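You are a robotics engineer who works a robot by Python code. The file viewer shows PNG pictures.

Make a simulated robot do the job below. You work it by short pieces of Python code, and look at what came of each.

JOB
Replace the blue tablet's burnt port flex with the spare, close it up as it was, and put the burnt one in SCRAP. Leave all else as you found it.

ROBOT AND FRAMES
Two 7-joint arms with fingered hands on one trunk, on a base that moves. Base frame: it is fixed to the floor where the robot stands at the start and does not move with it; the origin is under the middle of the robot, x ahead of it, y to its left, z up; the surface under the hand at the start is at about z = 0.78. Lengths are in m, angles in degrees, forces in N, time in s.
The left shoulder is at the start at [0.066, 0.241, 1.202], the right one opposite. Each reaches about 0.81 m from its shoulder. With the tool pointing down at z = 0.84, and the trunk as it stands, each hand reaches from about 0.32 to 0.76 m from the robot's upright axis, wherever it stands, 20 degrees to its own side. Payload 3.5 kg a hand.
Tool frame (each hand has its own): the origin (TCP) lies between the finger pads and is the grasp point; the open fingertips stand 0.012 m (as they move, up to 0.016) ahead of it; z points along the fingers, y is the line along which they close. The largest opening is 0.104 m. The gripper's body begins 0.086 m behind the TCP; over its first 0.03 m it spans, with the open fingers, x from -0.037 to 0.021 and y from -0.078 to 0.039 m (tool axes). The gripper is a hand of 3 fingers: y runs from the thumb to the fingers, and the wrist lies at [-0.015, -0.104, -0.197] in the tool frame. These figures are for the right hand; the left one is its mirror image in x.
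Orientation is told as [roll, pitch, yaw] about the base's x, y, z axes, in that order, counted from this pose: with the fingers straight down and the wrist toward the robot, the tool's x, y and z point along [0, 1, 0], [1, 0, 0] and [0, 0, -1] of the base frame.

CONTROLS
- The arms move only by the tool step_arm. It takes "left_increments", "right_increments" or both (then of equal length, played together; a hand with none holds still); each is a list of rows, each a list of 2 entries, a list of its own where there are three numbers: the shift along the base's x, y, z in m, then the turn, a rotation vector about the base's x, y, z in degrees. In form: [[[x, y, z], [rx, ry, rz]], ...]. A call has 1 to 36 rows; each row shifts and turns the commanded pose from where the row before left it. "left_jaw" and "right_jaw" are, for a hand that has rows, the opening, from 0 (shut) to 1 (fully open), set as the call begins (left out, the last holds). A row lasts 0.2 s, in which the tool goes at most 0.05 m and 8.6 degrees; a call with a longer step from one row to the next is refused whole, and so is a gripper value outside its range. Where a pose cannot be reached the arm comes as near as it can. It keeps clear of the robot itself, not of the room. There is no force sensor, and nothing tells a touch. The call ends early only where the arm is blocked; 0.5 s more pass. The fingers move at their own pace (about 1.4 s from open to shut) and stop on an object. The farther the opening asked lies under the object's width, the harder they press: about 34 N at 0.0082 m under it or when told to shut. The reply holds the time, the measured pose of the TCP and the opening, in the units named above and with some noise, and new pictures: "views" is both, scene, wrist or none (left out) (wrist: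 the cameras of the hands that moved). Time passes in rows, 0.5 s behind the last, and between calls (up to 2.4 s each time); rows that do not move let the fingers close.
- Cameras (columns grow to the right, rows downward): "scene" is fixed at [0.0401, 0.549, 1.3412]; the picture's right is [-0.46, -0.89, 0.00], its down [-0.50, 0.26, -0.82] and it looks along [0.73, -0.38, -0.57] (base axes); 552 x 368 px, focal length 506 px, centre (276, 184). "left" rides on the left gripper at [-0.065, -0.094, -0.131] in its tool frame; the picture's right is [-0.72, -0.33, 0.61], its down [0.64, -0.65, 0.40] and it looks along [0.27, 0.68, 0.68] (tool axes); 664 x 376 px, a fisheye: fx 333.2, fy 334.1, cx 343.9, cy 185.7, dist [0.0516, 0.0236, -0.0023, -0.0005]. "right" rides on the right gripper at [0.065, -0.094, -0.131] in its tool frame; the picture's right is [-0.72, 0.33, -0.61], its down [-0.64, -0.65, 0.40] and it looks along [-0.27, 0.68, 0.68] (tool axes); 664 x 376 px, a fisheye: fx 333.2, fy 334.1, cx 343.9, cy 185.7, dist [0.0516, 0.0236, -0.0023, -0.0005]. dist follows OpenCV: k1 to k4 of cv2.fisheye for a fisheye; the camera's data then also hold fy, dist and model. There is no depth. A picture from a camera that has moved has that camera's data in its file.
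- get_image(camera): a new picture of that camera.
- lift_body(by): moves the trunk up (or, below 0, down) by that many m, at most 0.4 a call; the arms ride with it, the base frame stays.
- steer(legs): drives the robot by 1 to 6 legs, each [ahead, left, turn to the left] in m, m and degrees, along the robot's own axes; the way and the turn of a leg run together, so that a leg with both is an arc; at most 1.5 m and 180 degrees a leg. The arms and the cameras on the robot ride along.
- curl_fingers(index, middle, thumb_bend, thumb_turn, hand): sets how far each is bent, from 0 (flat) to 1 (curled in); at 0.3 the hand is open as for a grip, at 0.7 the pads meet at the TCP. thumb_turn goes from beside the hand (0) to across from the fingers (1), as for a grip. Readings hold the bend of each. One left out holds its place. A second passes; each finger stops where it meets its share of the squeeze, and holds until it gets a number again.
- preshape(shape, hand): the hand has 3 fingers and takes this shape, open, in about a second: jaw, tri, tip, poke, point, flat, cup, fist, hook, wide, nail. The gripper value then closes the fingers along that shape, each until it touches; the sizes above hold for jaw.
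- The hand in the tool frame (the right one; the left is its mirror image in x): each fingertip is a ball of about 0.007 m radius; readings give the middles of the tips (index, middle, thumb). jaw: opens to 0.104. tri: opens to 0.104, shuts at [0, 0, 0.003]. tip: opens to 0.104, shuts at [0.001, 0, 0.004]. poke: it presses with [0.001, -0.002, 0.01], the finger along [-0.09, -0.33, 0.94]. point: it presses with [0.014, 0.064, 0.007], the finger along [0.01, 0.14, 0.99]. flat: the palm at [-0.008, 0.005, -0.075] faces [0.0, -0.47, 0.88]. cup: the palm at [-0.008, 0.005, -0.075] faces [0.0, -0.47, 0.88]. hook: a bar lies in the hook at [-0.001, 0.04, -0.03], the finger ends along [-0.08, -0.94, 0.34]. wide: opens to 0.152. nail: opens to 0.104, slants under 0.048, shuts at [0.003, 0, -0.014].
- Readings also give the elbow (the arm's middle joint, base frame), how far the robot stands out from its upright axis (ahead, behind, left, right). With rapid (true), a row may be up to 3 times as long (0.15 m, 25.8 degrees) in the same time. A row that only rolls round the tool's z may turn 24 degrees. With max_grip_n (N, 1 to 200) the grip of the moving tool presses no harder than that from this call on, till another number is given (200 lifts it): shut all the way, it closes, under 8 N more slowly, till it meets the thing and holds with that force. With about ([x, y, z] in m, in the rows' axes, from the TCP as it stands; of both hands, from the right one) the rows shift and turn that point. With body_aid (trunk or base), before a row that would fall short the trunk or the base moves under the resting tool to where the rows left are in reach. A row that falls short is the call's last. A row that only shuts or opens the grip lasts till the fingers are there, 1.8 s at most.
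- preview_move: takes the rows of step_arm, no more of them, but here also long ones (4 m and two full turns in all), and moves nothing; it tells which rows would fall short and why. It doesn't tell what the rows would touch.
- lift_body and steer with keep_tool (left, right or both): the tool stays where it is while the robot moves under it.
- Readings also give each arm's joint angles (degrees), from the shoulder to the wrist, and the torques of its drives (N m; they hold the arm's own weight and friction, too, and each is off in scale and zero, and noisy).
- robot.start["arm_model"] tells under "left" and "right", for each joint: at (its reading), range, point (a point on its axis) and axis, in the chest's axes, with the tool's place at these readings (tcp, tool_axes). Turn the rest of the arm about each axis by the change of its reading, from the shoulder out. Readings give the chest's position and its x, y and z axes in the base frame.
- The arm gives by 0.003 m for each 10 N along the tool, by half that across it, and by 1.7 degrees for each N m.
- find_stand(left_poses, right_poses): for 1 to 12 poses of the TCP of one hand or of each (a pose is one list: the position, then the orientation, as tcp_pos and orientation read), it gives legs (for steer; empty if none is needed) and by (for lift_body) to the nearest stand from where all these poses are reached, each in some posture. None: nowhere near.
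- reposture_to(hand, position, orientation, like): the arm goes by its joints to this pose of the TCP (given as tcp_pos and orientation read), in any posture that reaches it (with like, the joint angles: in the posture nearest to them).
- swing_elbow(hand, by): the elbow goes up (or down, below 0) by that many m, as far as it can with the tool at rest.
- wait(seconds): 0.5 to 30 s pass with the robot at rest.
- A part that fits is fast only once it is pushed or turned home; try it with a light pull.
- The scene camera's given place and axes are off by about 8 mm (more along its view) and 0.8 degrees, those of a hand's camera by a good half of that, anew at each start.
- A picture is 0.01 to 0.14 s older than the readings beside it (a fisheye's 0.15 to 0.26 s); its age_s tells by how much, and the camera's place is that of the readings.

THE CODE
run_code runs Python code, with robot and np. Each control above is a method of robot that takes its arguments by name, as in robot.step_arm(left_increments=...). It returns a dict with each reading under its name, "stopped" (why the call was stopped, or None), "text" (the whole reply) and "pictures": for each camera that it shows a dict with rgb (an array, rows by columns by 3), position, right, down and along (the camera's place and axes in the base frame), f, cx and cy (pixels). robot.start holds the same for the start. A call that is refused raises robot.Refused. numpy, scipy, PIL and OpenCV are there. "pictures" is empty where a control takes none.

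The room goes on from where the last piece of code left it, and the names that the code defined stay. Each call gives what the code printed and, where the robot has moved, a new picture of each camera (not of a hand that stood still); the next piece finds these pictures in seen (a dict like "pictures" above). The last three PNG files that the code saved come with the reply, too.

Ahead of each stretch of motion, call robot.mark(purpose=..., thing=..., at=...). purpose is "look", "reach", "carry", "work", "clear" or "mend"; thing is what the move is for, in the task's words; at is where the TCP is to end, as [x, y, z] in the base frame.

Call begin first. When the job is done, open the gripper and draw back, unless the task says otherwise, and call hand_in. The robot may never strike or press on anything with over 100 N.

Request:
begin()

```text
The code runs in /workdir/runs/start0.
time: 0.0
left_tcp_pos: [0.3382, 0.3833, 0.9348]
left_orientation: [-0.1, 0.0, 0.0]
left_gripper_width: 0.1036
left_shape: jaw
left_bend: [0.3, 0.3, 0.3, 0.97]
left_fingertips: [[-0.0063, 0.0576, 0.0024], [0.0111, 0.0591, 0.004], [0.0002, -0.0589, 0.0017]]
left_joint angles: [-20.5, 43.6, 34.7, 142.8, 49.5, -84.1, 17.5]
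left_joint torques: [1.03, 7.5, 4.37, 2.34, -0.04, 0.83, 0.05]
left_elbow: [-0.0114, 0.4594, 1.0058]
right_tcp_pos: [0.5447, 0.0191, 1.0294]
right_orientation: [0.0, 0.0, -0.1]
right_gripper_width: 0.1036
right_shape: jaw
right_bend: [0.3, 0.3, 0.3, 0.97]
right_fingertips: [[0.0049, 0.058, 0.003], [-0.011, 0.0592, 0.0048], [-0.0005, -0.0586, 0.0019]]
right_joint angles: [97.2, 10.3, -85.1, 91.2, 53.4, -88.5, 79.8]
right_joint torques: [18.72, -0.42, 5.0, -0.57, -0.43, 0.25, 0.06]
right_elbow: [0.3669, -0.2668, 1.2038]
trunk travel left (down, up): [-0.299, 0.455]
robot x, y, heading: [-0.0013, 0.0038, 0.1]
stands out: [0.621, 0.24, 0.534, 0.322]
chest position: [0.0464, 0.0002, 1.2057]
chest axes: [[0.9917, 0.0, -0.1283], [0.0, 1.0, 0.0], [0.1283, 0.0, 0.9917]]
at 0 s; pictures: scene, right, left
```

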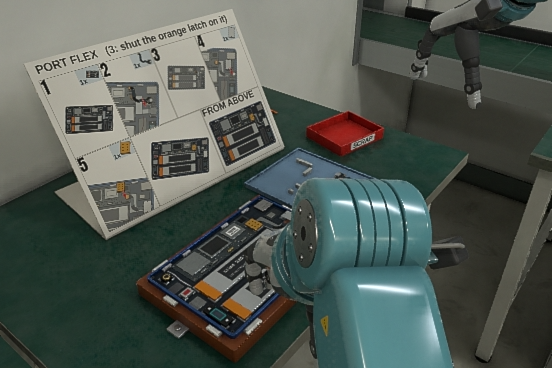

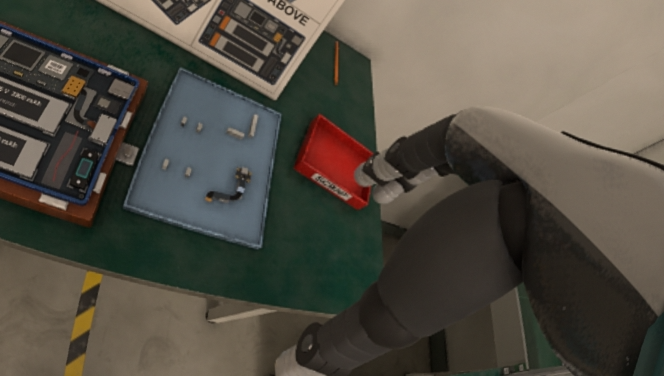

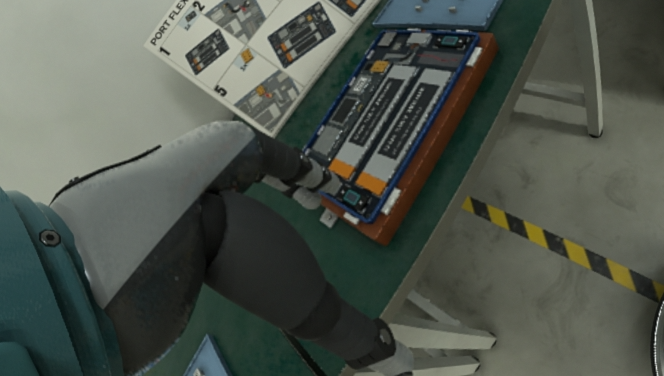

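```python
import cv2, os
from PIL import Image
print(robot.start.keys())
P=robot.start['pictures']
for k,v in P.items():
    print(k,{a:(b if a!='rgb' else b.shape) for a,b in v.items()})
def crop(img,box,s,name):
    im=Image.fromarray(img).crop(box)
    im=im.resize((int(im.width*s),int(im.height*s)),Image.LANCZOS); im.save(name)
crop(P['scene']['rgb'],(20,0,300,245),4.5,'a.png')
crop(P['right']['rgb'],(0,0,400,260),3.5,'b.png')
crop(P['left']['rgb'],(130,0,520,260),3.5,'c.png')
print(robot.start['arm_model'])
```

```text
dict_keys(['stopped', 'text', 'time', 'left_tcp_pos', 'left_orientation', 'left_gripper_width', 'left_shape', 'left_bend', 'left_fingertips', 'left_joint angles', 'left_joint torques', 'left_elbow', 'right_tcp_pos', 'right_orientation', 'right_gripper_width', 'right_shape', 'right_bend', 'right_fingertips', 'right_joint angles', 'right_joint torques', 'right_elbow', 'trunk travel left (down, up)', 'robot x, y, heading', 'stands out', 'chest position', 'chest axes', 'pictures', 'arm_model'])
scene {'position': array([0.0401, 0.549 , 1.3412]), 'right': array([-0.4629, -0.8864,  0.    ]), 'down': array([-0.5038,  0.2631, -0.8228]), 'along': array([ 0.7293, -0.3808, -0.5684]), 'f': 505.5, 'cx': 276.0, 'cy': 184.0, 'age_s': 0.033, 'rgb': (368, 552, 3)}
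right {'position': array([0.452 , 0.0835, 1.1634]), 'right': array([ 0.3264, -0.7187,  0.6138]), 'down': array([-0.6533, -0.6409, -0.403 ]), 'along': array([ 0.6831, -0.2695, -0.6788]), 'f': 333.2, 'cx': 343.9, 'cy': 185.7, 'fy': 334.1, 'dist': array([ 0.0516,  0.0236, -0.0023, -0.0005]), 'model': 'fisheye', 'age_s': 0.204, 'rgb': (376, 664, 3)}
left {'position': array([0.2427, 0.318 , 1.0683]), 'right': array([-0.3267, -0.7191, -0.6133]), 'down': array([-0.6533,  0.6408, -0.4033]), 'along': array([ 0.683 ,  0.2689, -0.6791]), 'f': 333.2, 'cx': 343.9, 'cy': 185.7, 'fy': 334.1, 'dist': array([ 0.0516,  0.0236, -0.0023, -0.0005]), 'model': 'fisheye', 'age_s': 0.226, 'rgb': (376, 664, 3)}
{'left': {'at': [-20.51, 43.55, 34.74, 142.84, 49.51, -84.05, 17.53], 'range': [[-66.0, 170.0], [-23.0, 147.0], [-147.0, 147.0], [2.0, 144.0], [-164.0, 164.0], [-115.0, 115.0], [-172.0, 172.0]], 'point': [[0.02, 0.1735, 0.0], [0.02, 0.2405, 0.0], [-0.003, 0.3029, -0.0614], [-0.0305, 0.4602, -0.2024], [0.0527, 0.4549, -0.1599], [0.1948, 0.3982, -0.0484], [0.2332, 0.3982, -0.0877]], 'axis': [[0.0, -1.0, 0.0], [0.9366, 0.0, -0.3504], [0.254, -0.689, 0.6788], [0.3354, -0.5955, -0.73], [-0.7504, 0.2996, -0.5892], [-0.2154, -0.9536, -0.2105], [-0.6993, 0.0002, 0.7149]], 'slides': [False, False, False, False, False, False, False], 'tcp': [0.3236, 0.3831, -0.2306], 'tool_axes': [[0.0002, 1.0, -0.0001], [0.9917, -0.0001, 0.1283], [0.1283, -0.0001, -0.9917]]}, 'right': {'at': [97.16, 10.3, -85.08, 91.18, 53.45, -88.48, 79.76], 'range': [[-66.0, 170.0], [-23.0, 147.0], [-147.0, 147.0], [2.0, 144.0], [-164.0, 164.0], [-115.0, 115.0], [-172.0, 172.0]], 'point': [[0.02, -0.1735, 0.0], [0.02, -0.2405, 0.0], [0.1083, -0.2567, 0.0111], [0.3192, -0.2663, 0.0401], [0.3603, -0.1832, 0.053], [0.388, 0.003, 0.0729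], [0.4264, 0.003, 0.0335]], 'axis': [[0.0, -1.0, 0.0], [0.1247, 0.0, -0.9922], [0.9762, -0.1789, 0.1227], [-0.1395, -0.0844, 0.9866], [0.146, 0.9837, 0.1048], [0.7037, -0.1777, 0.6879], [0.699, -0.0006, -0.7151]], 'slides': [False, False, False, False, False, False, False], 'tcp': [0.5168, 0.018, -0.1094], 'tool_axes': [[0.0003, 1.0, -0.0005], [0.9918, -0.0003, 0.1279], [0.1279, -0.0005, -0.9918]]}}
at 0 s; pictures: a.png, b.png, c.png
```

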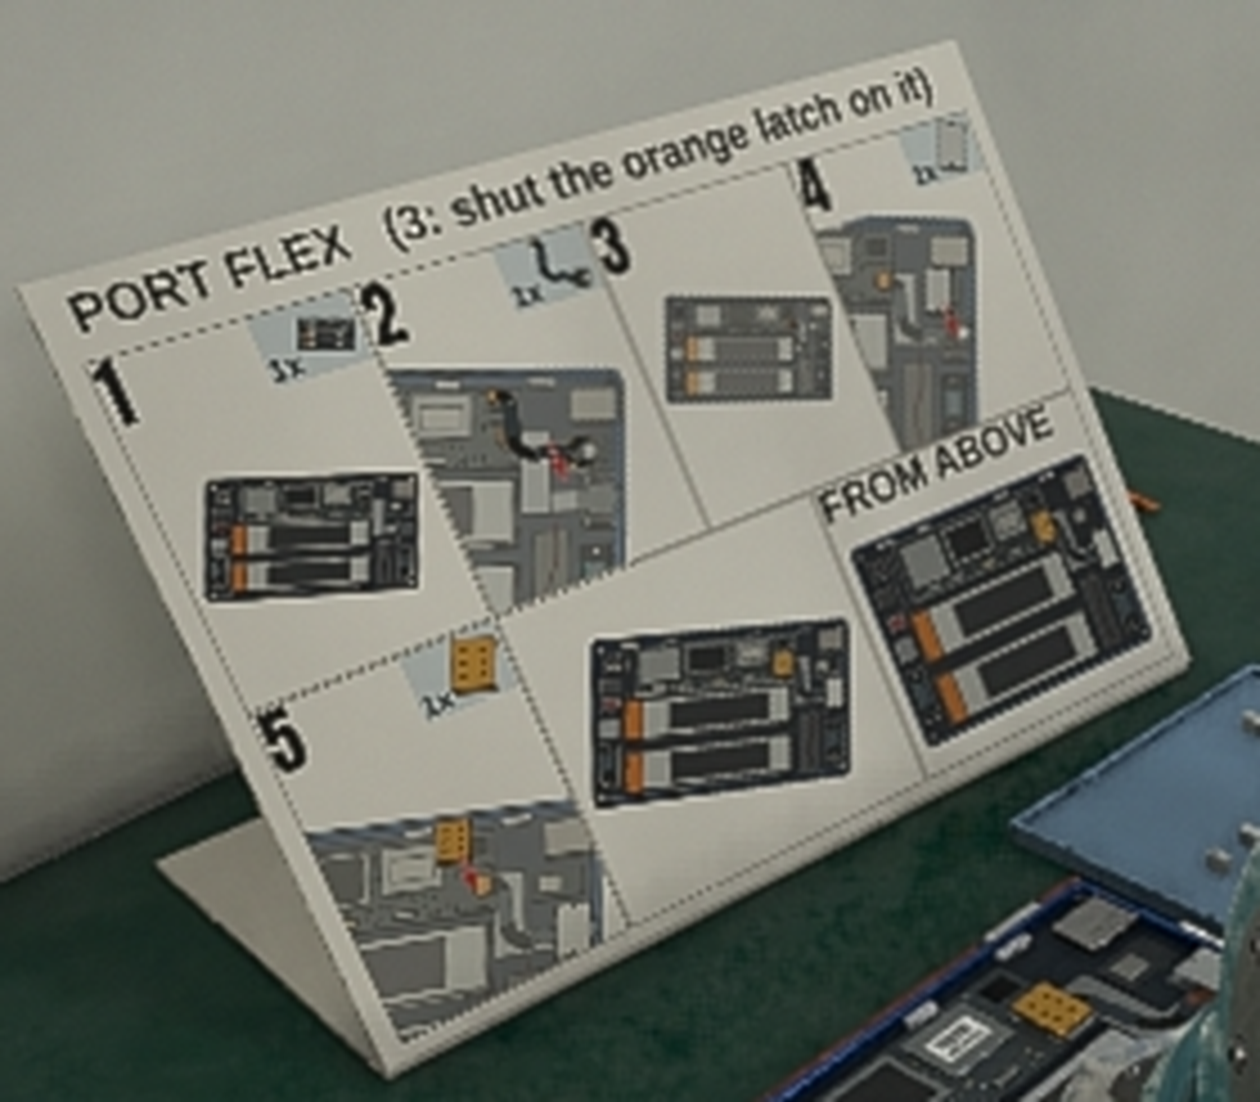

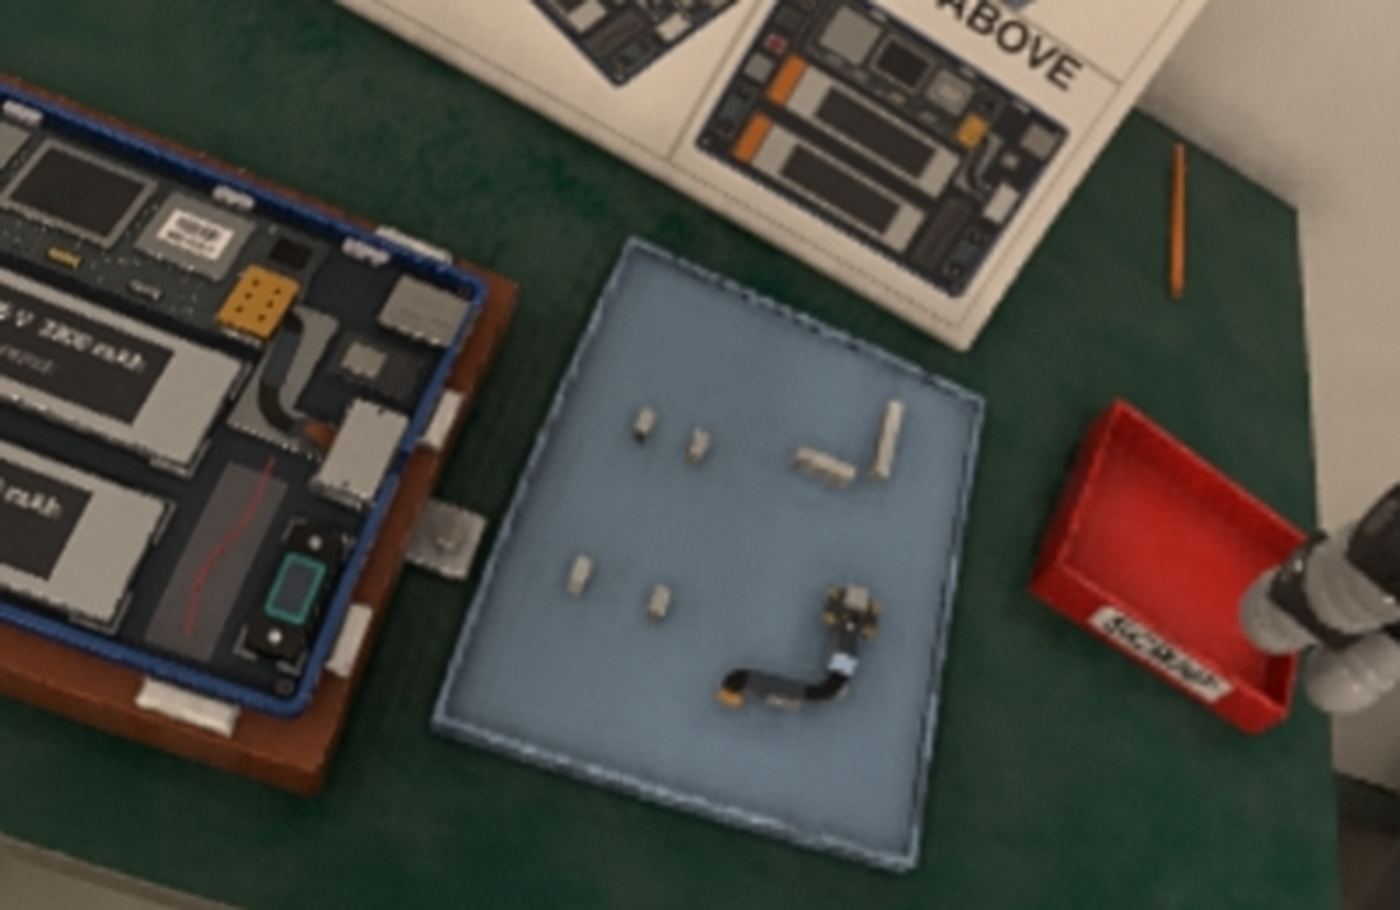

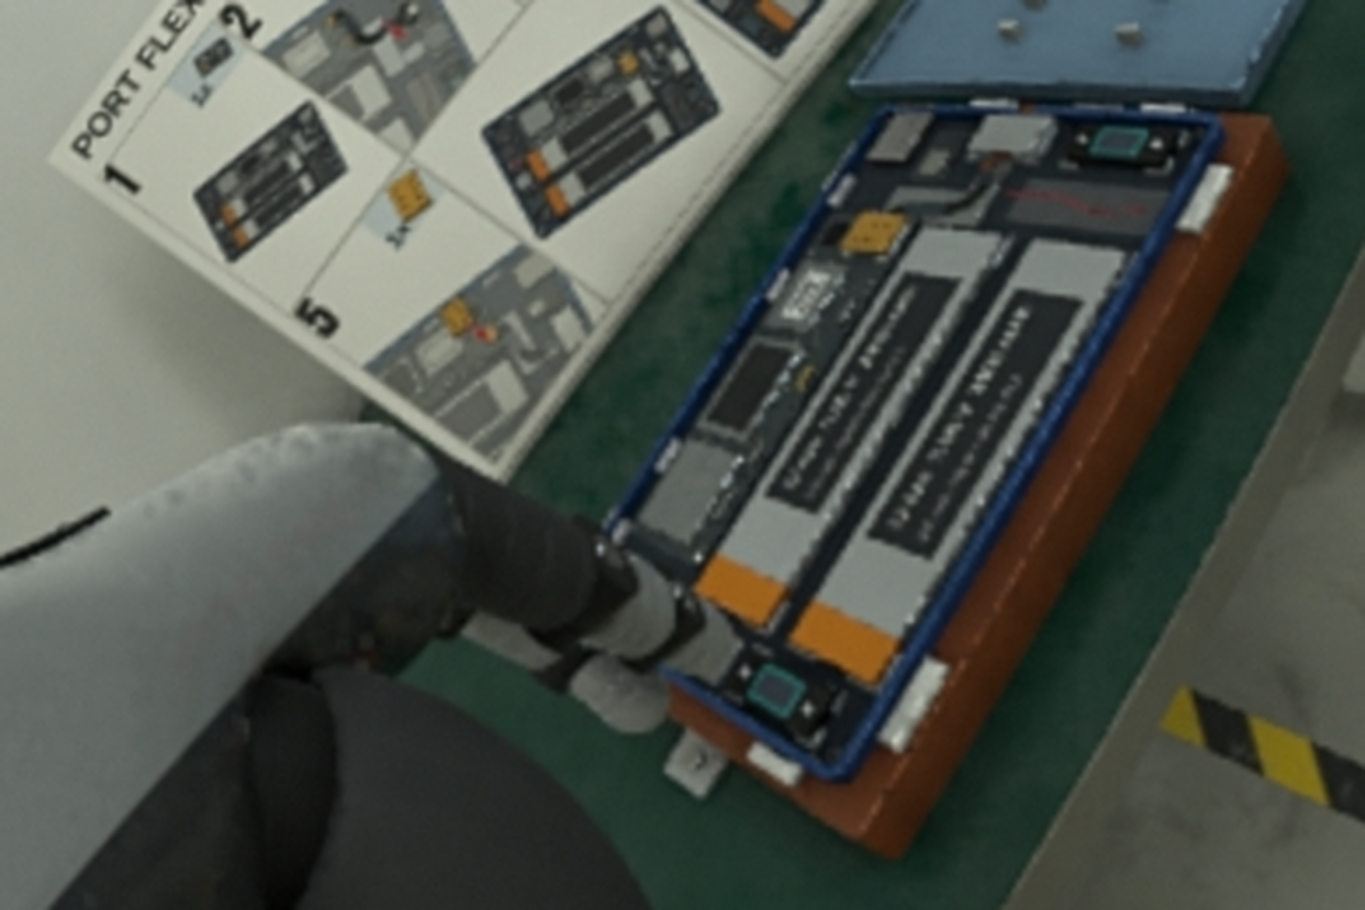

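```python
from scipy.spatial.transform import Rotation as Rot
def camR(c): return np.array([c['right'],c['down'],c['along']])
def proj(c,X):
    X=np.atleast_2d(np.asarray(X,float)); p=(X-np.array(c['position']))@camR(c).T
    if c.get('model')=='fisheye':
        r=np.hypot(p[:,0],p[:,1]); th=np.arctan2(r,p[:,2]); k=c['dist']
        td=th*(1+k[0]*th**2+k[1]*th**4+k[2]*th**6+k[3]*th**8)
        s=td/np.maximum(r,1e-12)
        return np.stack([c['f']*p[:,0]*s+c['cx'],c['fy']*p[:,1]*s+c['cy']],1)
    return np.stack([c['f']*p[:,0]/p[:,2]+c['cx'],c['f']*p[:,1]/p[:,2]+c['cy']],1)
def ray(c,uv):
    u,v=uv
    if c.get('model')=='fisheye':
        x=(u-c['cx'])/c['f']; y=(v-c['cy'])/c['fy']; td=np.hypot(x,y); th=td; k=c['dist']
        for _ in range(20):
            th=th-(th*(1+k[0]*th**2+k[1]*th**4+k[2]*th**6+k[3]*th**8)-td)/(1+3*k[0]*th**2+5*k[1]*th**4+7*k[2]*th**6+9*k[3]*th**8)
        d=np.array([x/td*np.sin(th),y/td*np.sin(th),np.cos(th)])
    else:
        d=np.array([(u-c['cx'])/c['f'],(v-c['cy'])/c['f'],1]); d/=np.linalg.norm(d)
    return camR(c).T@d
def onz(c,uv,z):
    d=ray(c,uv); o=np.array(c['position']); return o+d*(z-o[2])/d[2]
def tri(obs):
    A=np.zeros((3,3)); b=np.zeros(3)
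    for c,uv in obs:
        d=ray(c,uv); M=np.eye(3)-np.outer(d,d); A+=M; b+=M@np.array(c['position'])
    X=np.linalg.solve(A,b)
    return X,[np.round(proj(c,X)[0]-uv,1) for c,uv in obs]
def ortho(c,x0,x1,y0,y1,z,res,name=None,grid=0.01,gain=1.0,img=None):
    # picture: up = +x, right = -y
    xs=np.arange(x1,x0,-res); ys=np.arange(y1,y0,-res)
    Y,X=np.meshgrid(ys,xs); Pp=np.stack([X.ravel(),Y.ravel(),np.full(X.size,z)],1)
    uv=proj(c,Pp).astype(np.float32)
    src=(c['rgb'] if img is None else img).astype(np.float32)
    out=cv2.remap(src,uv[:,0].reshape(X.shape),uv[:,1].reshape(X.shape),cv2.INTER_CUBIC)
    out=np.ascontiguousarray(np.clip(out*gain,0,255).astype(np.uint8))
    if grid:
        for x in np.arange(np.ceil(x0/grid)*grid,x1,grid):
            r=int(round((x1-x)/res)); cv2.line(out,(0,r),(10,r),(255,255,0),1); cv2.putText(out,'%.3f'%x,(12,r+4),0,0.4,(255,255,0),1)
            for y in np.arange(np.ceil(y0/grid)*grid,y1,grid):
                cv2.circle(out,(int(round((y1-y)/res)),r),1,(0,255,255),-1)
        for y in np.arange(np.ceil(y0/grid)*grid,y1,grid):
            q=int(round((y1-y)/res)); cv2.line(out,(q,0),(q,10),(255,255,0),1); cv2.putText(out,'%.3f'%y,(q-18,22),0,0.4,(255,255,0),1)
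    if name: Image.fromarray(out).save(name)
    return out
def snap(cam,n=6):
    L=[robot.get_image(camera=cam) for _ in range(n)]
    cs=[l['pictures'][cam] for l in L]
    c=dict(cs[-1]); c['rgb']=np.mean([x['rgb'].astype(np.float32) for x in cs],0)
    for k in ['position','right','down','along']: c[k]=np.mean([x[k] for x in cs],0)
    c['all']=cs; c['reads']=L
    return c
def crop(img,box,s,name,gain=1.0,gam=1.0,ticks=10):
    x0,y0,x1,y1=box
    a=np.asarray(img,np.float32)
    W=int((x1-x0)*s); H=int((y1-y0)*s)
    mx,my=np.meshgrid(x0+np.arange(W)/s,y0+np.arange(H)/s)
    out=cv2.remap(a,mx.astype(np.float32),my.astype(np.float32),cv2.INTER_CUBIC)
    out=np.ascontiguousarray((np.clip(out*gain/255,0,1)**gam*255).astype(np.uint8))
    if ticks:
        for u in range(int(np.ceil(x0/ticks))*ticks,int(x1),ticks):
            q=int((u-x0)*s); cv2.line(out,(q,0),(q,8),(255,255,0),1); cv2.putText(out,str(u),(q-12,20),0,0.4,(255,255,0),1)
        for v in range(int(np.ceil(y0/ticks))*ticks,int(y1),ticks):
            q=int((v-y0)*s); cv2.line(out,(0,q),(8,q),(255,255,0),1); cv2.putText(out,str(v),(10,q+4),0,0.4,(255,255,0),1)
    if name: Image.fromarray(out).save(name)
    return out
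S0=snap('scene',10); R0=snap('right',10); L0=snap('left',10)
r=R0['reads'][-1]; print(r.keys()); print(r['text'])
print(np.std([x['position'] for x in R0['all']],0),np.std([x['along'] for x in R0['all']],0))
crop(S0['rgb'],(80,60,170,150),12,'a.png')
crop(S0['rgb'],(150,10,290,170),7,'b.png')
crop(L0['rgb'],(0,0,664,376),2,'c.png',ticks=50,gain=1.3)
```

```text
dict_keys(['stopped', 'text', 'taken', 'pictures'])
taken
[5.55111512e-17 0.00000000e+00 2.22044605e-16] [1.11022302e-16 5.55111512e-17 0.00000000e+00]
at 0 s; pictures: a.png, b.png, c.png
```

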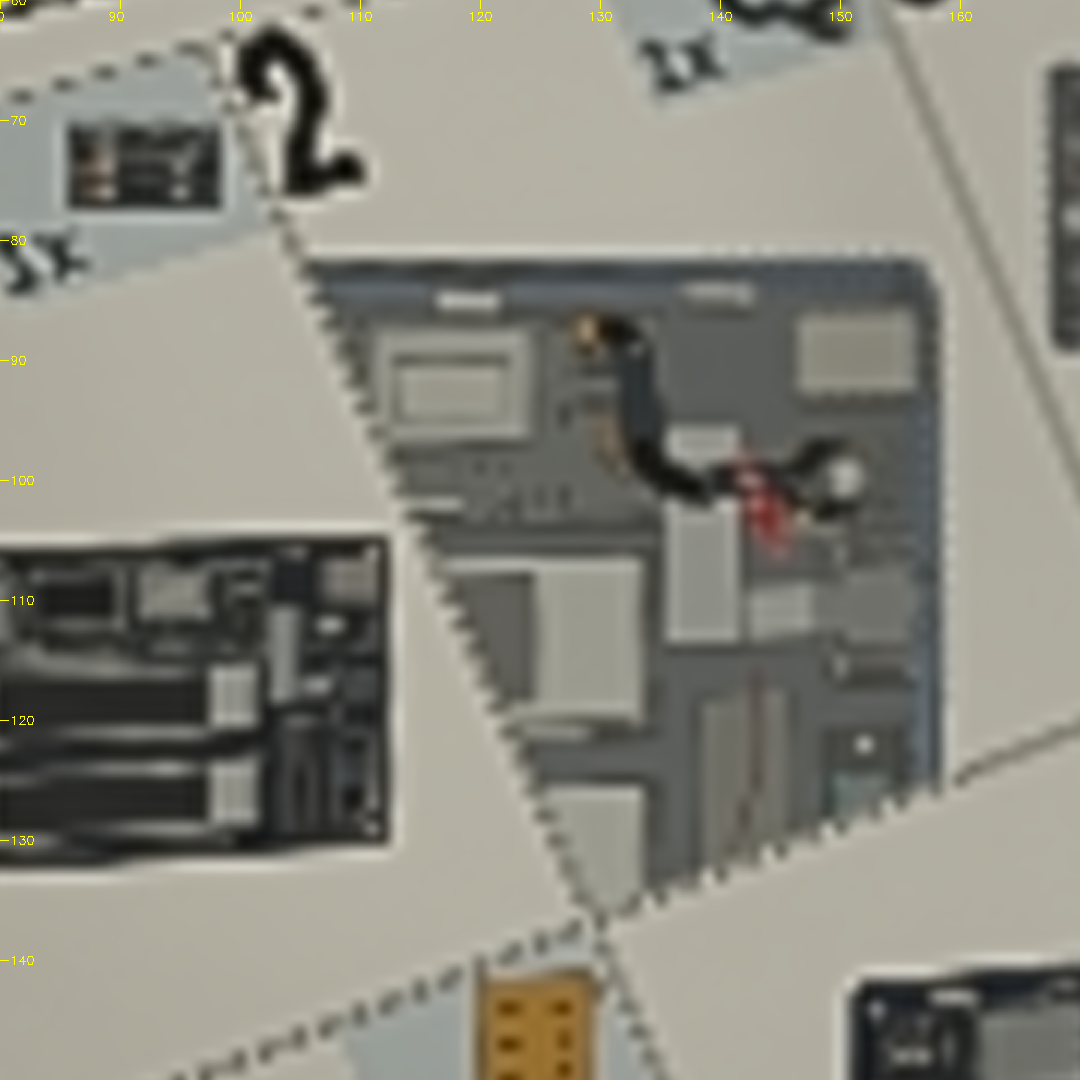

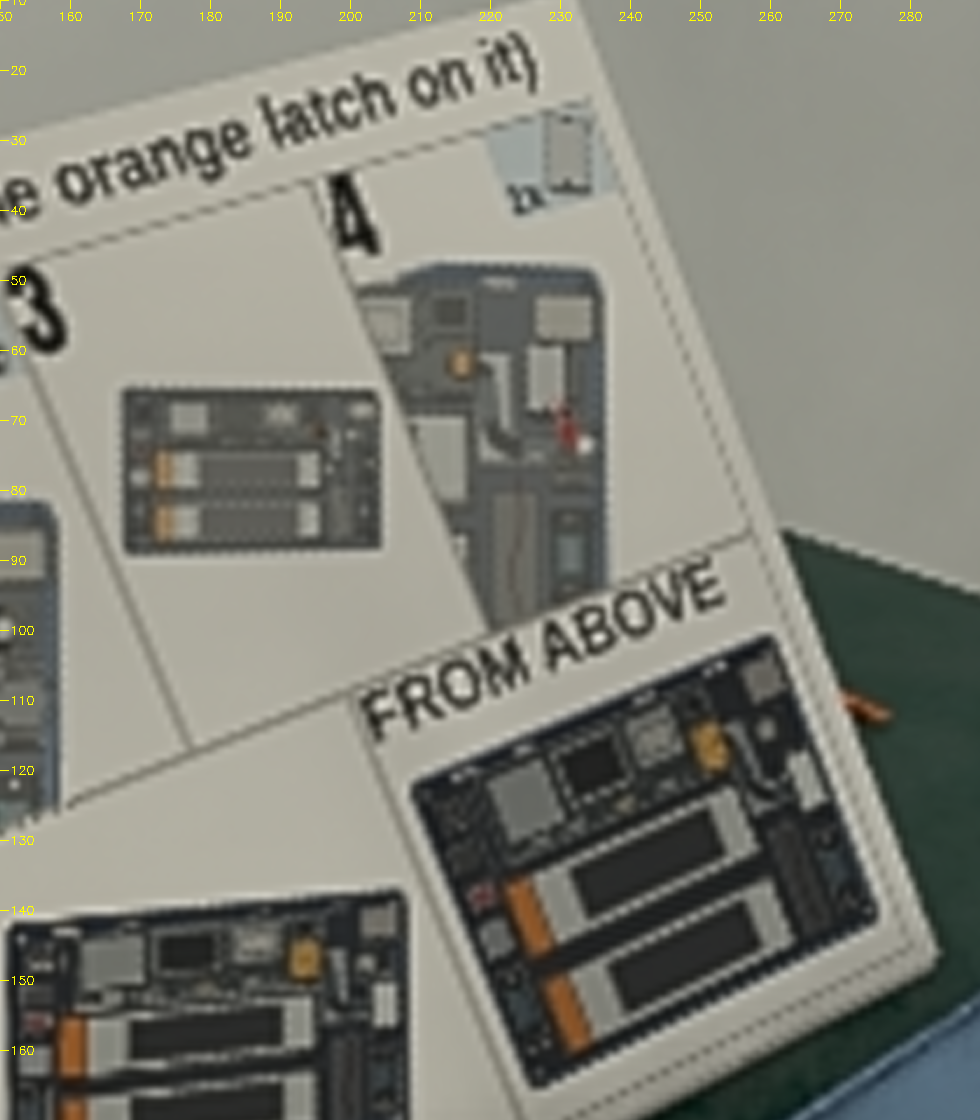

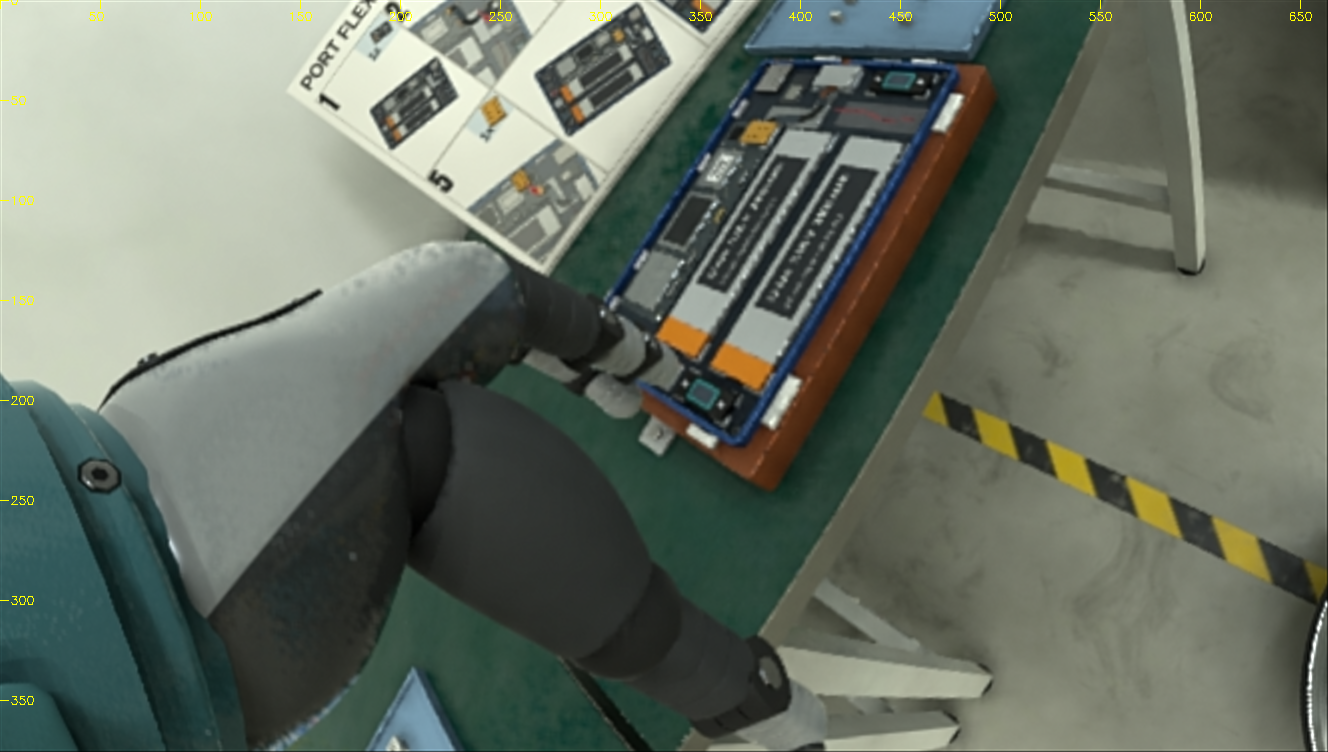

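```python
print('gold',tri([(S0,(254,224.5)),(R0,(74,85.5)),(L0,(379.5,66))]))
print('gold RL',tri([(R0,(74,85.5)),(L0,(379.5,66))]))
print('silver',tri([(R0,(103,127.5)),(L0,(419.5,38.5))]))
print('spk',tri([(R0,(84.5,168.5)),(L0,(449.5,40))]))
print('matcorner',tri([(S0,(245,183)),(R0,(181,68)),(L0,(373,25))]))
print('matcorner2',tri([(R0,(123.5,206)),(L0,(485,27))]))
ortho(R0,0.35,0.80,-0.20,0.35,0.79,0.0005,'a.png',grid=0.05,gain=1.4)
ortho(L0,0.30,0.75,0.0,0.60,0.81,0.0005,'b.png',grid=0.05,gain=1.4)
ortho(S0,0.30,0.85,-0.20,0.55,0.79,0.0007,'c.png',grid=0.05,gain=1.4)
```

```text
gold (array([0.62502763, 0.29136389, 0.81813953]), [array([-4.1,  1.3]), array([-2.4,  4.3]), array([ 0.3, -5.5])])
gold RL (array([0.63398285, 0.29770949, 0.80841406]), [array([0.1, 2.3]), array([-1.9, -0.3])])
silver (array([0.62217907, 0.23302362, 0.80551806]), [array([0.1, 2.4]), array([-2. , -0.2])])
spk (array([0.57352846, 0.2119188 , 0.80589789]), [array([0. , 0.4]), array([-0.3, -0.1])])
matcorner (array([0.77363894, 0.24202084, 0.79263023]), [array([-4.4,  1.5]), array([-2.5,  3.9]), array([ 0.3, -5.9])])
matcorner2 (array([0.58076032, 0.15801894, 0.77757316]), [array([0.1, 0.7]), array([-0.6, -0.1])])
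at 0 s; pictures: a.png, b.png, c.png
```

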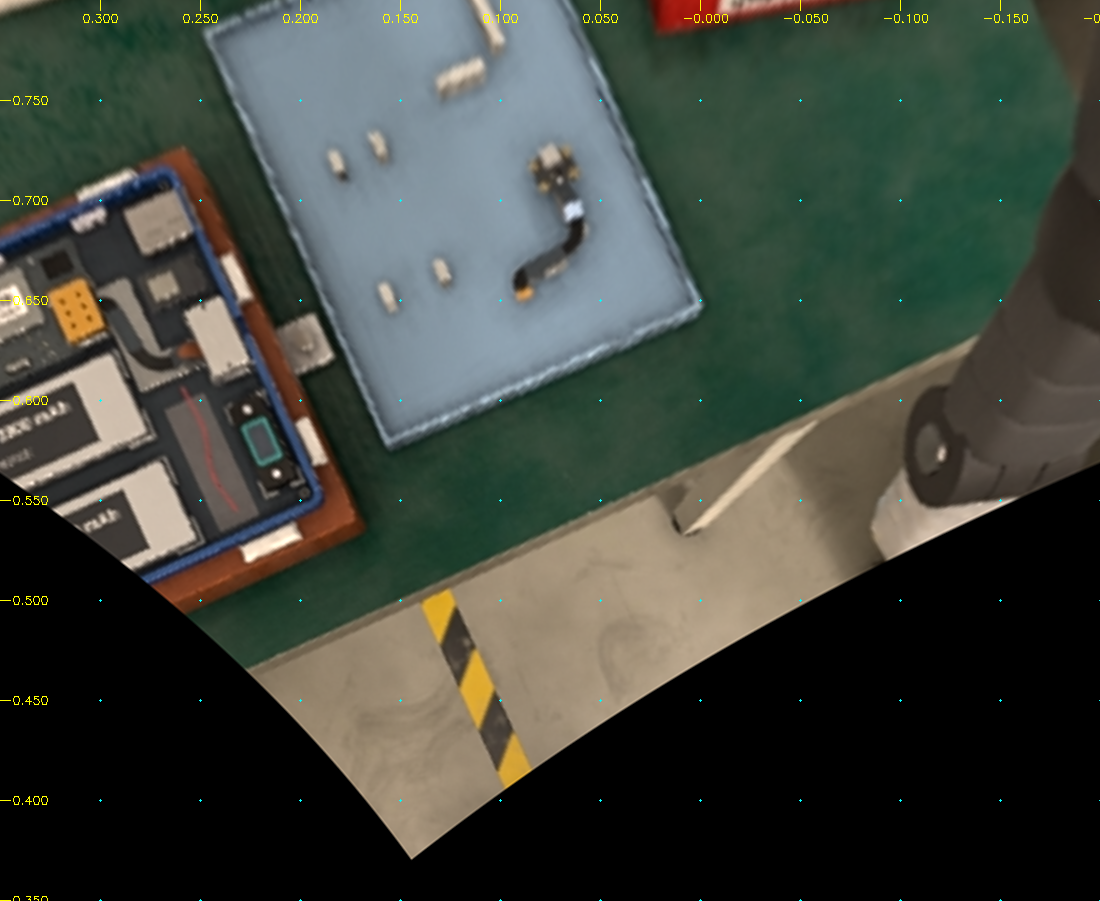

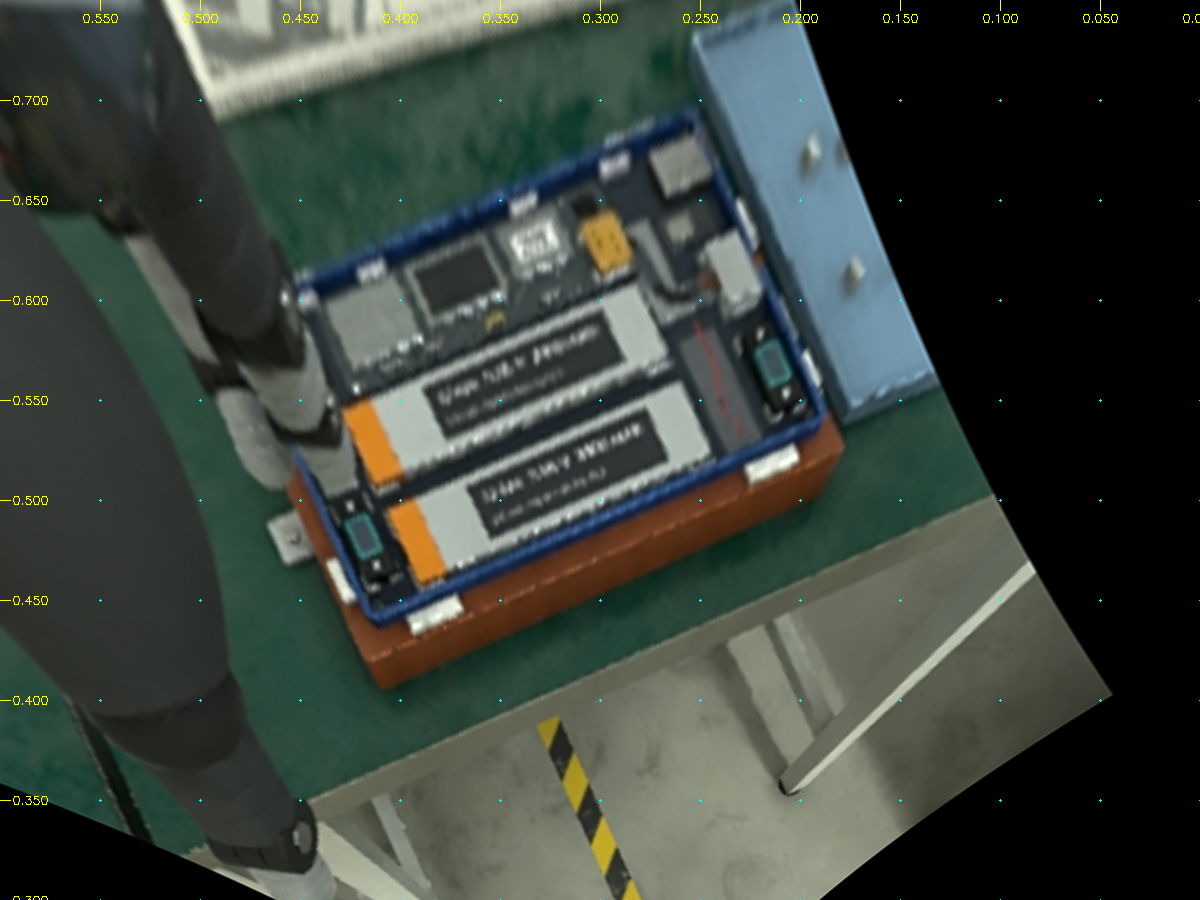

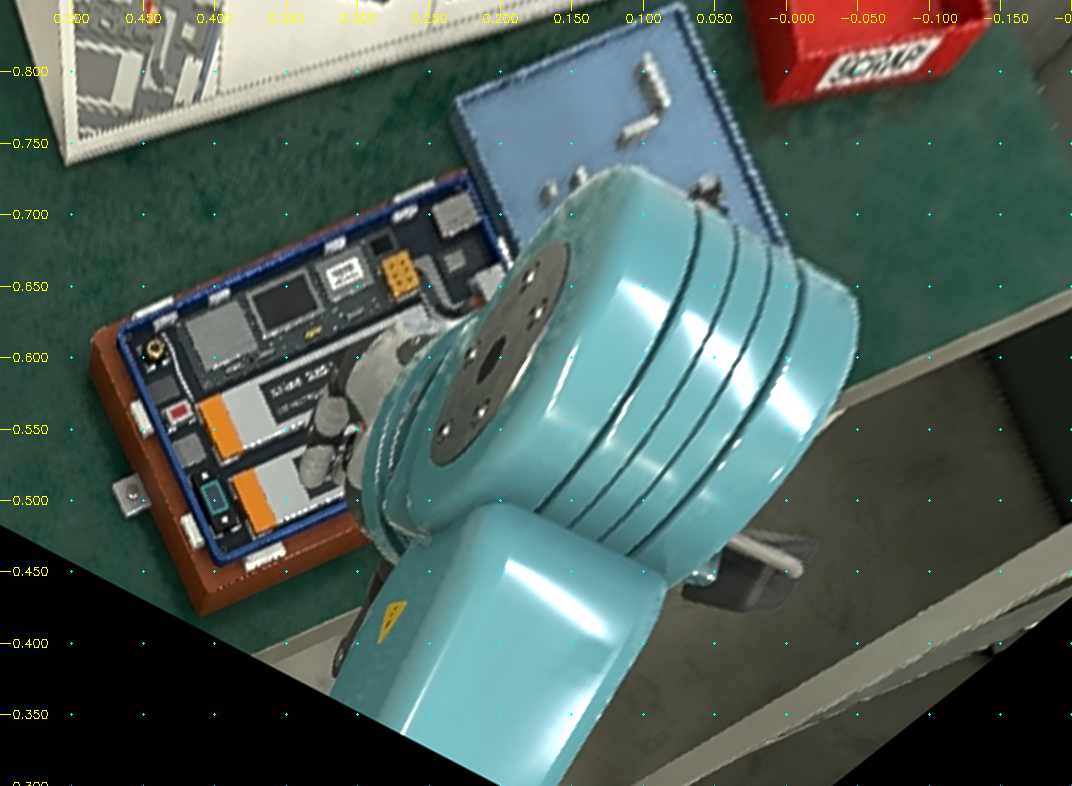

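```python
print(onz(L0,(205,345),0.79))
for uv in [(320,114),(295,166),(360,208)]: print('scrapR',onz(R0,uv,0.79),onz(R0,uv,0.81))
print(tri([(R0,(320,114.5)),(S0,(306,126))]))
print(tri([(R0,(295,166)),(S0,(340,156))]))
poses=[[0.634,0.298,0.81,0,0,-66],[0.62,0.233,0.81,0,0,-66],[0.634,0.298,0.90,0,0,-66],[0.725,0.17,0.79,0,0,24],[0.66,0.14,0.79,0,0,24],[0.675,0.075,0.79,0,0,24],[0.84,-0.04,0.82,0,0,-30]]
r=robot.find_stand(left_poses=poses); print(r['text'])
r=robot.find_stand(left_poses=poses[:-1]); print(r['text'])
crop(S0['rgb'],(280,90,400,170),9,'a.png')
crop(R0['rgb'],(50,55,135,160),11,'b.png',gain=1.4)
crop(R0['rgb'],(190,100,280,215),10,'c.png',gain=1.4)
```

```text
[0.46513085 0.75289625 0.79      ]
scrapR [0.92282889 0.0378932  0.79      ] [0.89761042 0.04033598 0.81      ]
scrapR [0.78937398 0.02078892 0.79      ] [0.7713036  0.02414784 0.81      ]
scrapR [ 0.81389893 -0.10824608  0.79      ] [ 0.79451495 -0.0979758   0.81      ]
(array([0.87500382, 0.04116883, 0.82355339]), [array([-0.9,  1.5]), array([-0.7, -1.2])])
(array([0.77461713, 0.02056911, 0.7981509 ]), [array([-1.3,  3.8]), array([-1.9, -2.1])])
legs: [[0.225, -0.075, 0.0]]
by: -0.1
legs: [[0.15, 0.0, 0.0]]
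by: 0.0
at 0 s; pictures: scene, a.png, b.png, c.png
```

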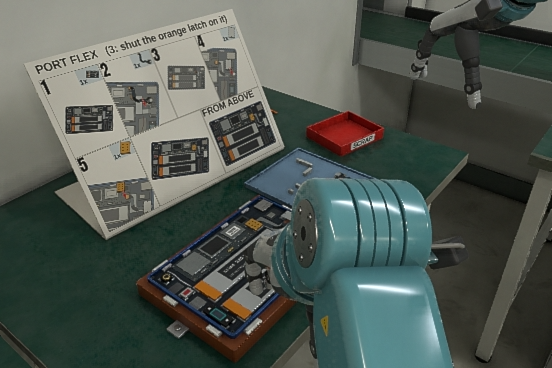

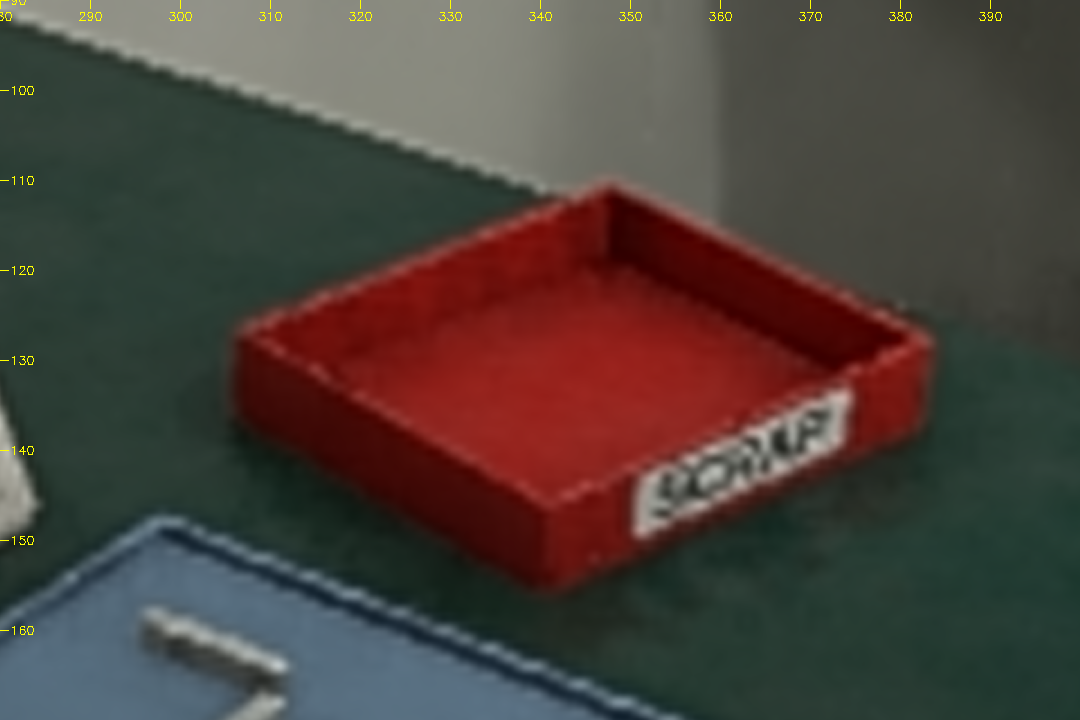

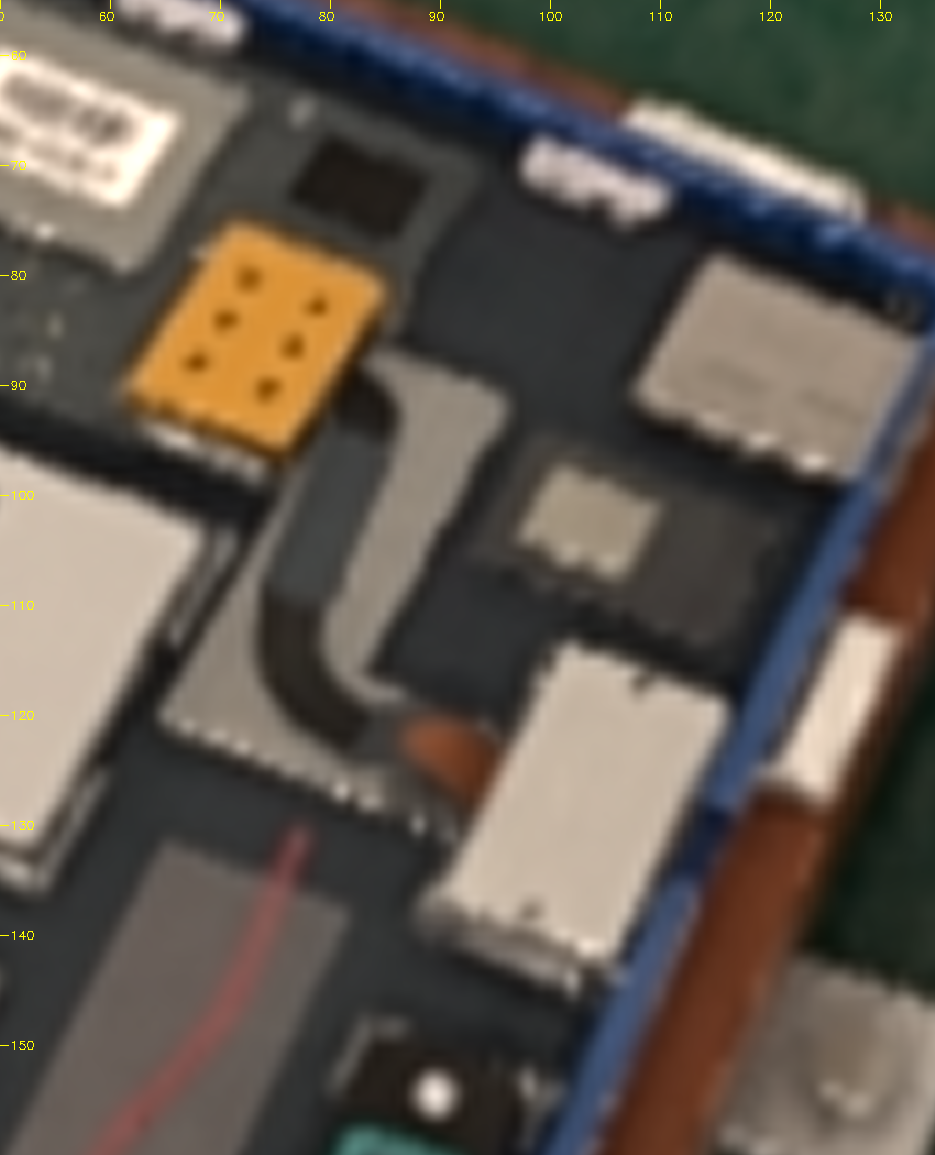

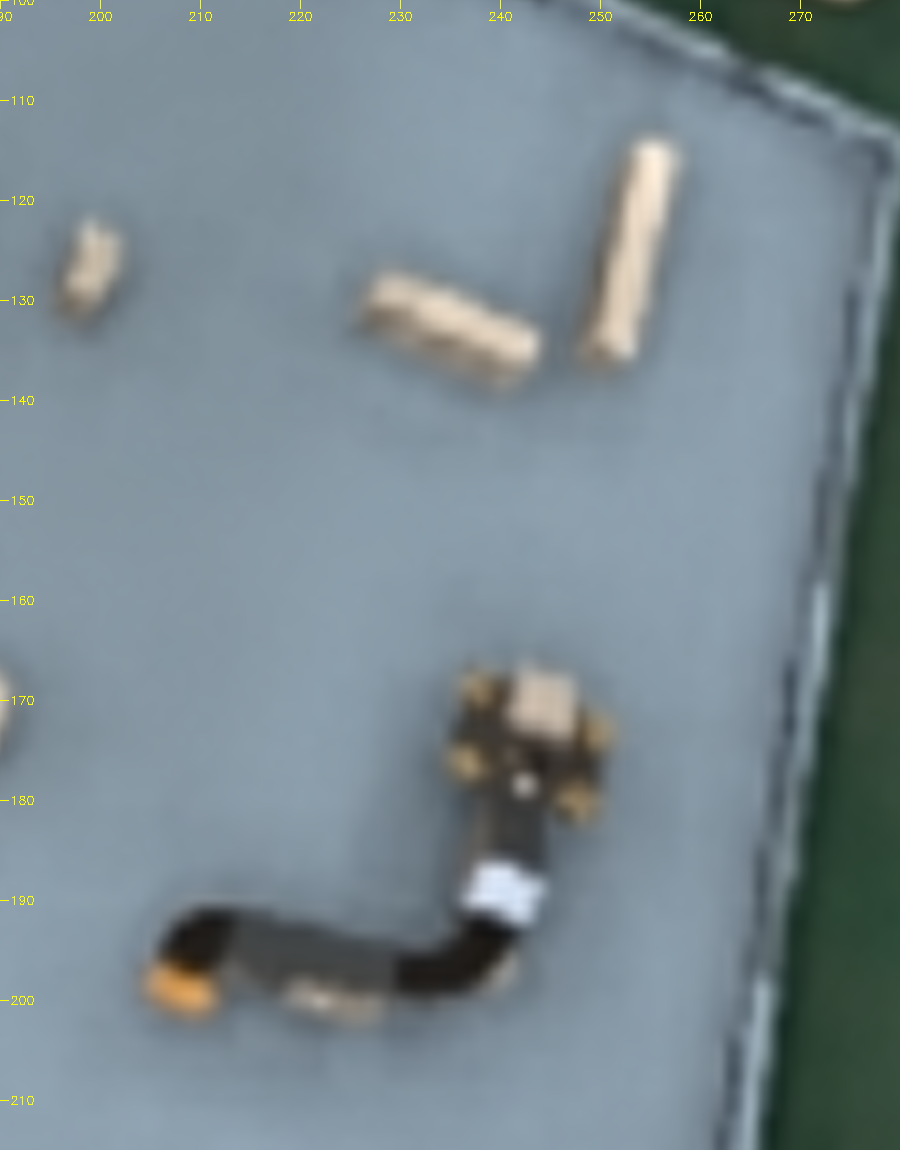

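```python
from scipy.optimize import least_squares
AM=robot.start['arm_model']
RREF=np.array([[0,1,0],[1,0,0],[0,0,-1.]]).T
def Rof(o): return Rot.from_euler('xyz',o,degrees=True).as_matrix()@RREF
def oof(R): return Rot.from_matrix(R@RREF.T).as_euler('xyz',degrees=True)
def fk(h,q,cp,cR):
    m=AM[h]; R=np.eye(3); t=np.zeros(3); pts=[]
    for i in range(7):
        p=np.array(m['point'][i]); a=np.array(m['axis'][i]); a=a/np.linalg.norm(a)
        pts.append(R@p+t)
        Ri=Rot.from_rotvec(a*np.radians(q[i]-m['at'][i])).as_matrix()
        t=t+R@(p-Ri@p); R=R@Ri
    return cp+cR@(R@np.array(m['tcp'])+t), cR@R@np.array(m['tool_axes']).T, [cp+cR@p for p in pts]
def ik(h,pos,R,cp,cR,q0=None,w=0.0003):
    m=AM[h]; rg=np.array(m['range']); mid=rg.mean(1); half=(rg[:,1]-rg[:,0])/2
    if q0 is None: q0=np.array([40,35,-20,80,40,-80,20.])
    def f(q):
        p,Rr,_=fk(h,q,cp,cR)
        return np.r_[(p-pos)*10,Rot.from_matrix(Rr@R.T).as_rotvec(),w*10*((q-mid)/half)**3]
    s=least_squares(f,np.clip(q0,rg[:,0]+1,rg[:,1]-1),bounds=(rg[:,0],rg[:,1]),x_scale=30)
    p,Rr,pts=fk(h,s.x,cp,cR)
    return s.x,np.linalg.norm(p-pos),pts
def chest(bx,by,hd):
    Rz=Rot.from_euler('z',hd,degrees=True).as_matrix()
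    return np.array([bx,by,0])+Rz@np.array([0.0477,-0.0036,1.2057]), Rz@np.array(robot.start['chest axes']).T
np.set_printoptions(precision=4,suppress=True,linewidth=160)
for st in [(0.20,-0.04,0),(0.18,0,-8),(0.18,0.0,0)]:
    cp,cR=chest(*st); print(st)
    for p in poses[:-1]+[[0.83,-0.035,0.805,0,0,-25],[0.83,-0.035,0.805,0,-10,-25]]:
        q,e,pts=ik('left',np.array(p[:3]),Rof(p[3:]),cp,cR); print(p,q.round(0),round(e,4),pts[3].round(2))
for uv in [(596,133),(490,342),(477,362),(655,330)]: print(onz(L0,uv,0.0))
print(onz(R0,(210,320),0))
```

```text
(0.2, -0.04, 0)
[0.634, 0.298, 0.81, 0, 0, -66] [ 24.  61. -29.  93.  93. -60. -60.] 0.0 [0.34 0.45 1.06]
[0.62, 0.233, 0.81, 0, 0, -66] [ 28.  62. -40. 104.  86. -53. -45.] 0.0 [0.34 0.45 1.06]
[0.634, 0.298, 0.9, 0, 0, -66] [ 32.  71. -32. 103. 100. -63. -51.] 0.0 [0.34 0.48 1.11]
[0.725, 0.17, 0.79, 0, 0, 24] [ 52.  38. -70.  99.  17. -81.  86.] 0.0 [0.45 0.36 1.03]
[0.66, 0.14, 0.79, 0, 0, 24] [ 14.  13. -28. 112. -14. -89.  51.] 0.0 [0.33 0.25 0.91]
[0.675, 0.075, 0.79, 0, 0, 24] [ 22.   8. -38. 104. -17. -92.  59.] 0.0 [0.37 0.22 0.92]
[0.83, -0.035, 0.805, 0, 0, -25] [ 67.   6. -74.  54.  42. -48.  28.] 0.0 [0.53 0.2  1.06]
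[0.83, -0.035, 0.805, 0, -10, -25] [ 61.  11. -71.  64.  27. -42.  37.] 0.0 [0.51 0.23 1.03]
(0.18, 0, -8)
[0.634, 0.298, 0.81, 0, 0, -66] [  8.  64. -16. 100.  91. -55. -54.] 0.0 [0.35 0.49 1.07]
[0.62, 0.233, 0.81, 0, 0, -66] [ 19.  67. -35. 109.  83. -46. -37.] 0.0 [0.37 0.49 1.08]
[0.634, 0.298, 0.9, 0, 0, -66] [  7.  75.  -9. 109.  98. -59. -45.] 0.0 [0.35 0.51 1.12]
[0.725, 0.17, 0.79, 0, 0, 24] [ 52.  41. -71. 101.  18. -83.  92.] 0.0 [0.48 0.38 1.04]
[0.66, 0.14, 0.79, 0, 0, 24] [ 12.  10. -23. 113. -19. -91.  52.] 0.0 [0.33 0.26 0.91]
[0.675, 0.075, 0.79, 0, 0, 24] [ 20.   6. -32. 103. -21. -94.  60.] 0.0 [0.37 0.23 0.91]
[0.83, -0.035, 0.805, 0, 0, -25] [ 67.  10. -71.  54.  39. -49.  33.] 0.0 [0.54 0.21 1.06]
[0.83, -0.035, 0.805, 0, -10, -25] [ 60.  15. -68.  64.  23. -44.  42.] 0.0 [0.53 0.24 1.03]
(0.18, 0.0, 0)
[0.634, 0.298, 0.81, 0, 0, -66] [ 33.  58. -39.  94.  90. -58. -53.] 0.0 [0.34 0.48 1.06]
[0.62, 0.233, 0.81, 0, 0, -66] [ 38.  57. -50. 103.  81. -52. -38.] 0.0 [0.36 0.48 1.05]
[0.634, 0.298, 0.9, 0, 0, -66] [ 45.  67. -44. 103.  96. -61. -44.] 0.0 [0.35 0.51 1.11]
[0.725, 0.17, 0.79, 0, 0, 24] [ 56.  30. -73.  92.  17. -82.  87.] 0.0 [0.46 0.36 1.03]
[0.66, 0.14, 0.79, 0, 0, 24] [ 22.  11. -36. 105. -15. -91.  57.] 0.0 [0.34 0.28 0.92]
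[0.675, 0.075, 0.79, 0, 0, 24] [ 59.  19. -84.  95.  17. -92. 100.] 0.0 [0.48 0.31 1.02]
[0.83, -0.035, 0.805, 0, 0, -25] [ 72.  -8. -77.  30.  51. -41.  20.] 0.0 [0.52 0.17 1.08]
[0.83, -0.035, 0.805, 0, -10, -25] [ 66.   1. -75.  48.  31. -37.  37.] 0.0 [0.51 0.22 1.05]
[ 0.7136 -0.146   0.    ]
[0.4004 0.5426 0.    ]
[0.3694 0.6089 0.    ]
[0.1556 0.1419 0.    ]
[ 0.7104 -0.1592  0.    ]
at 0 s; pictures: none, as the robot has not moved
```

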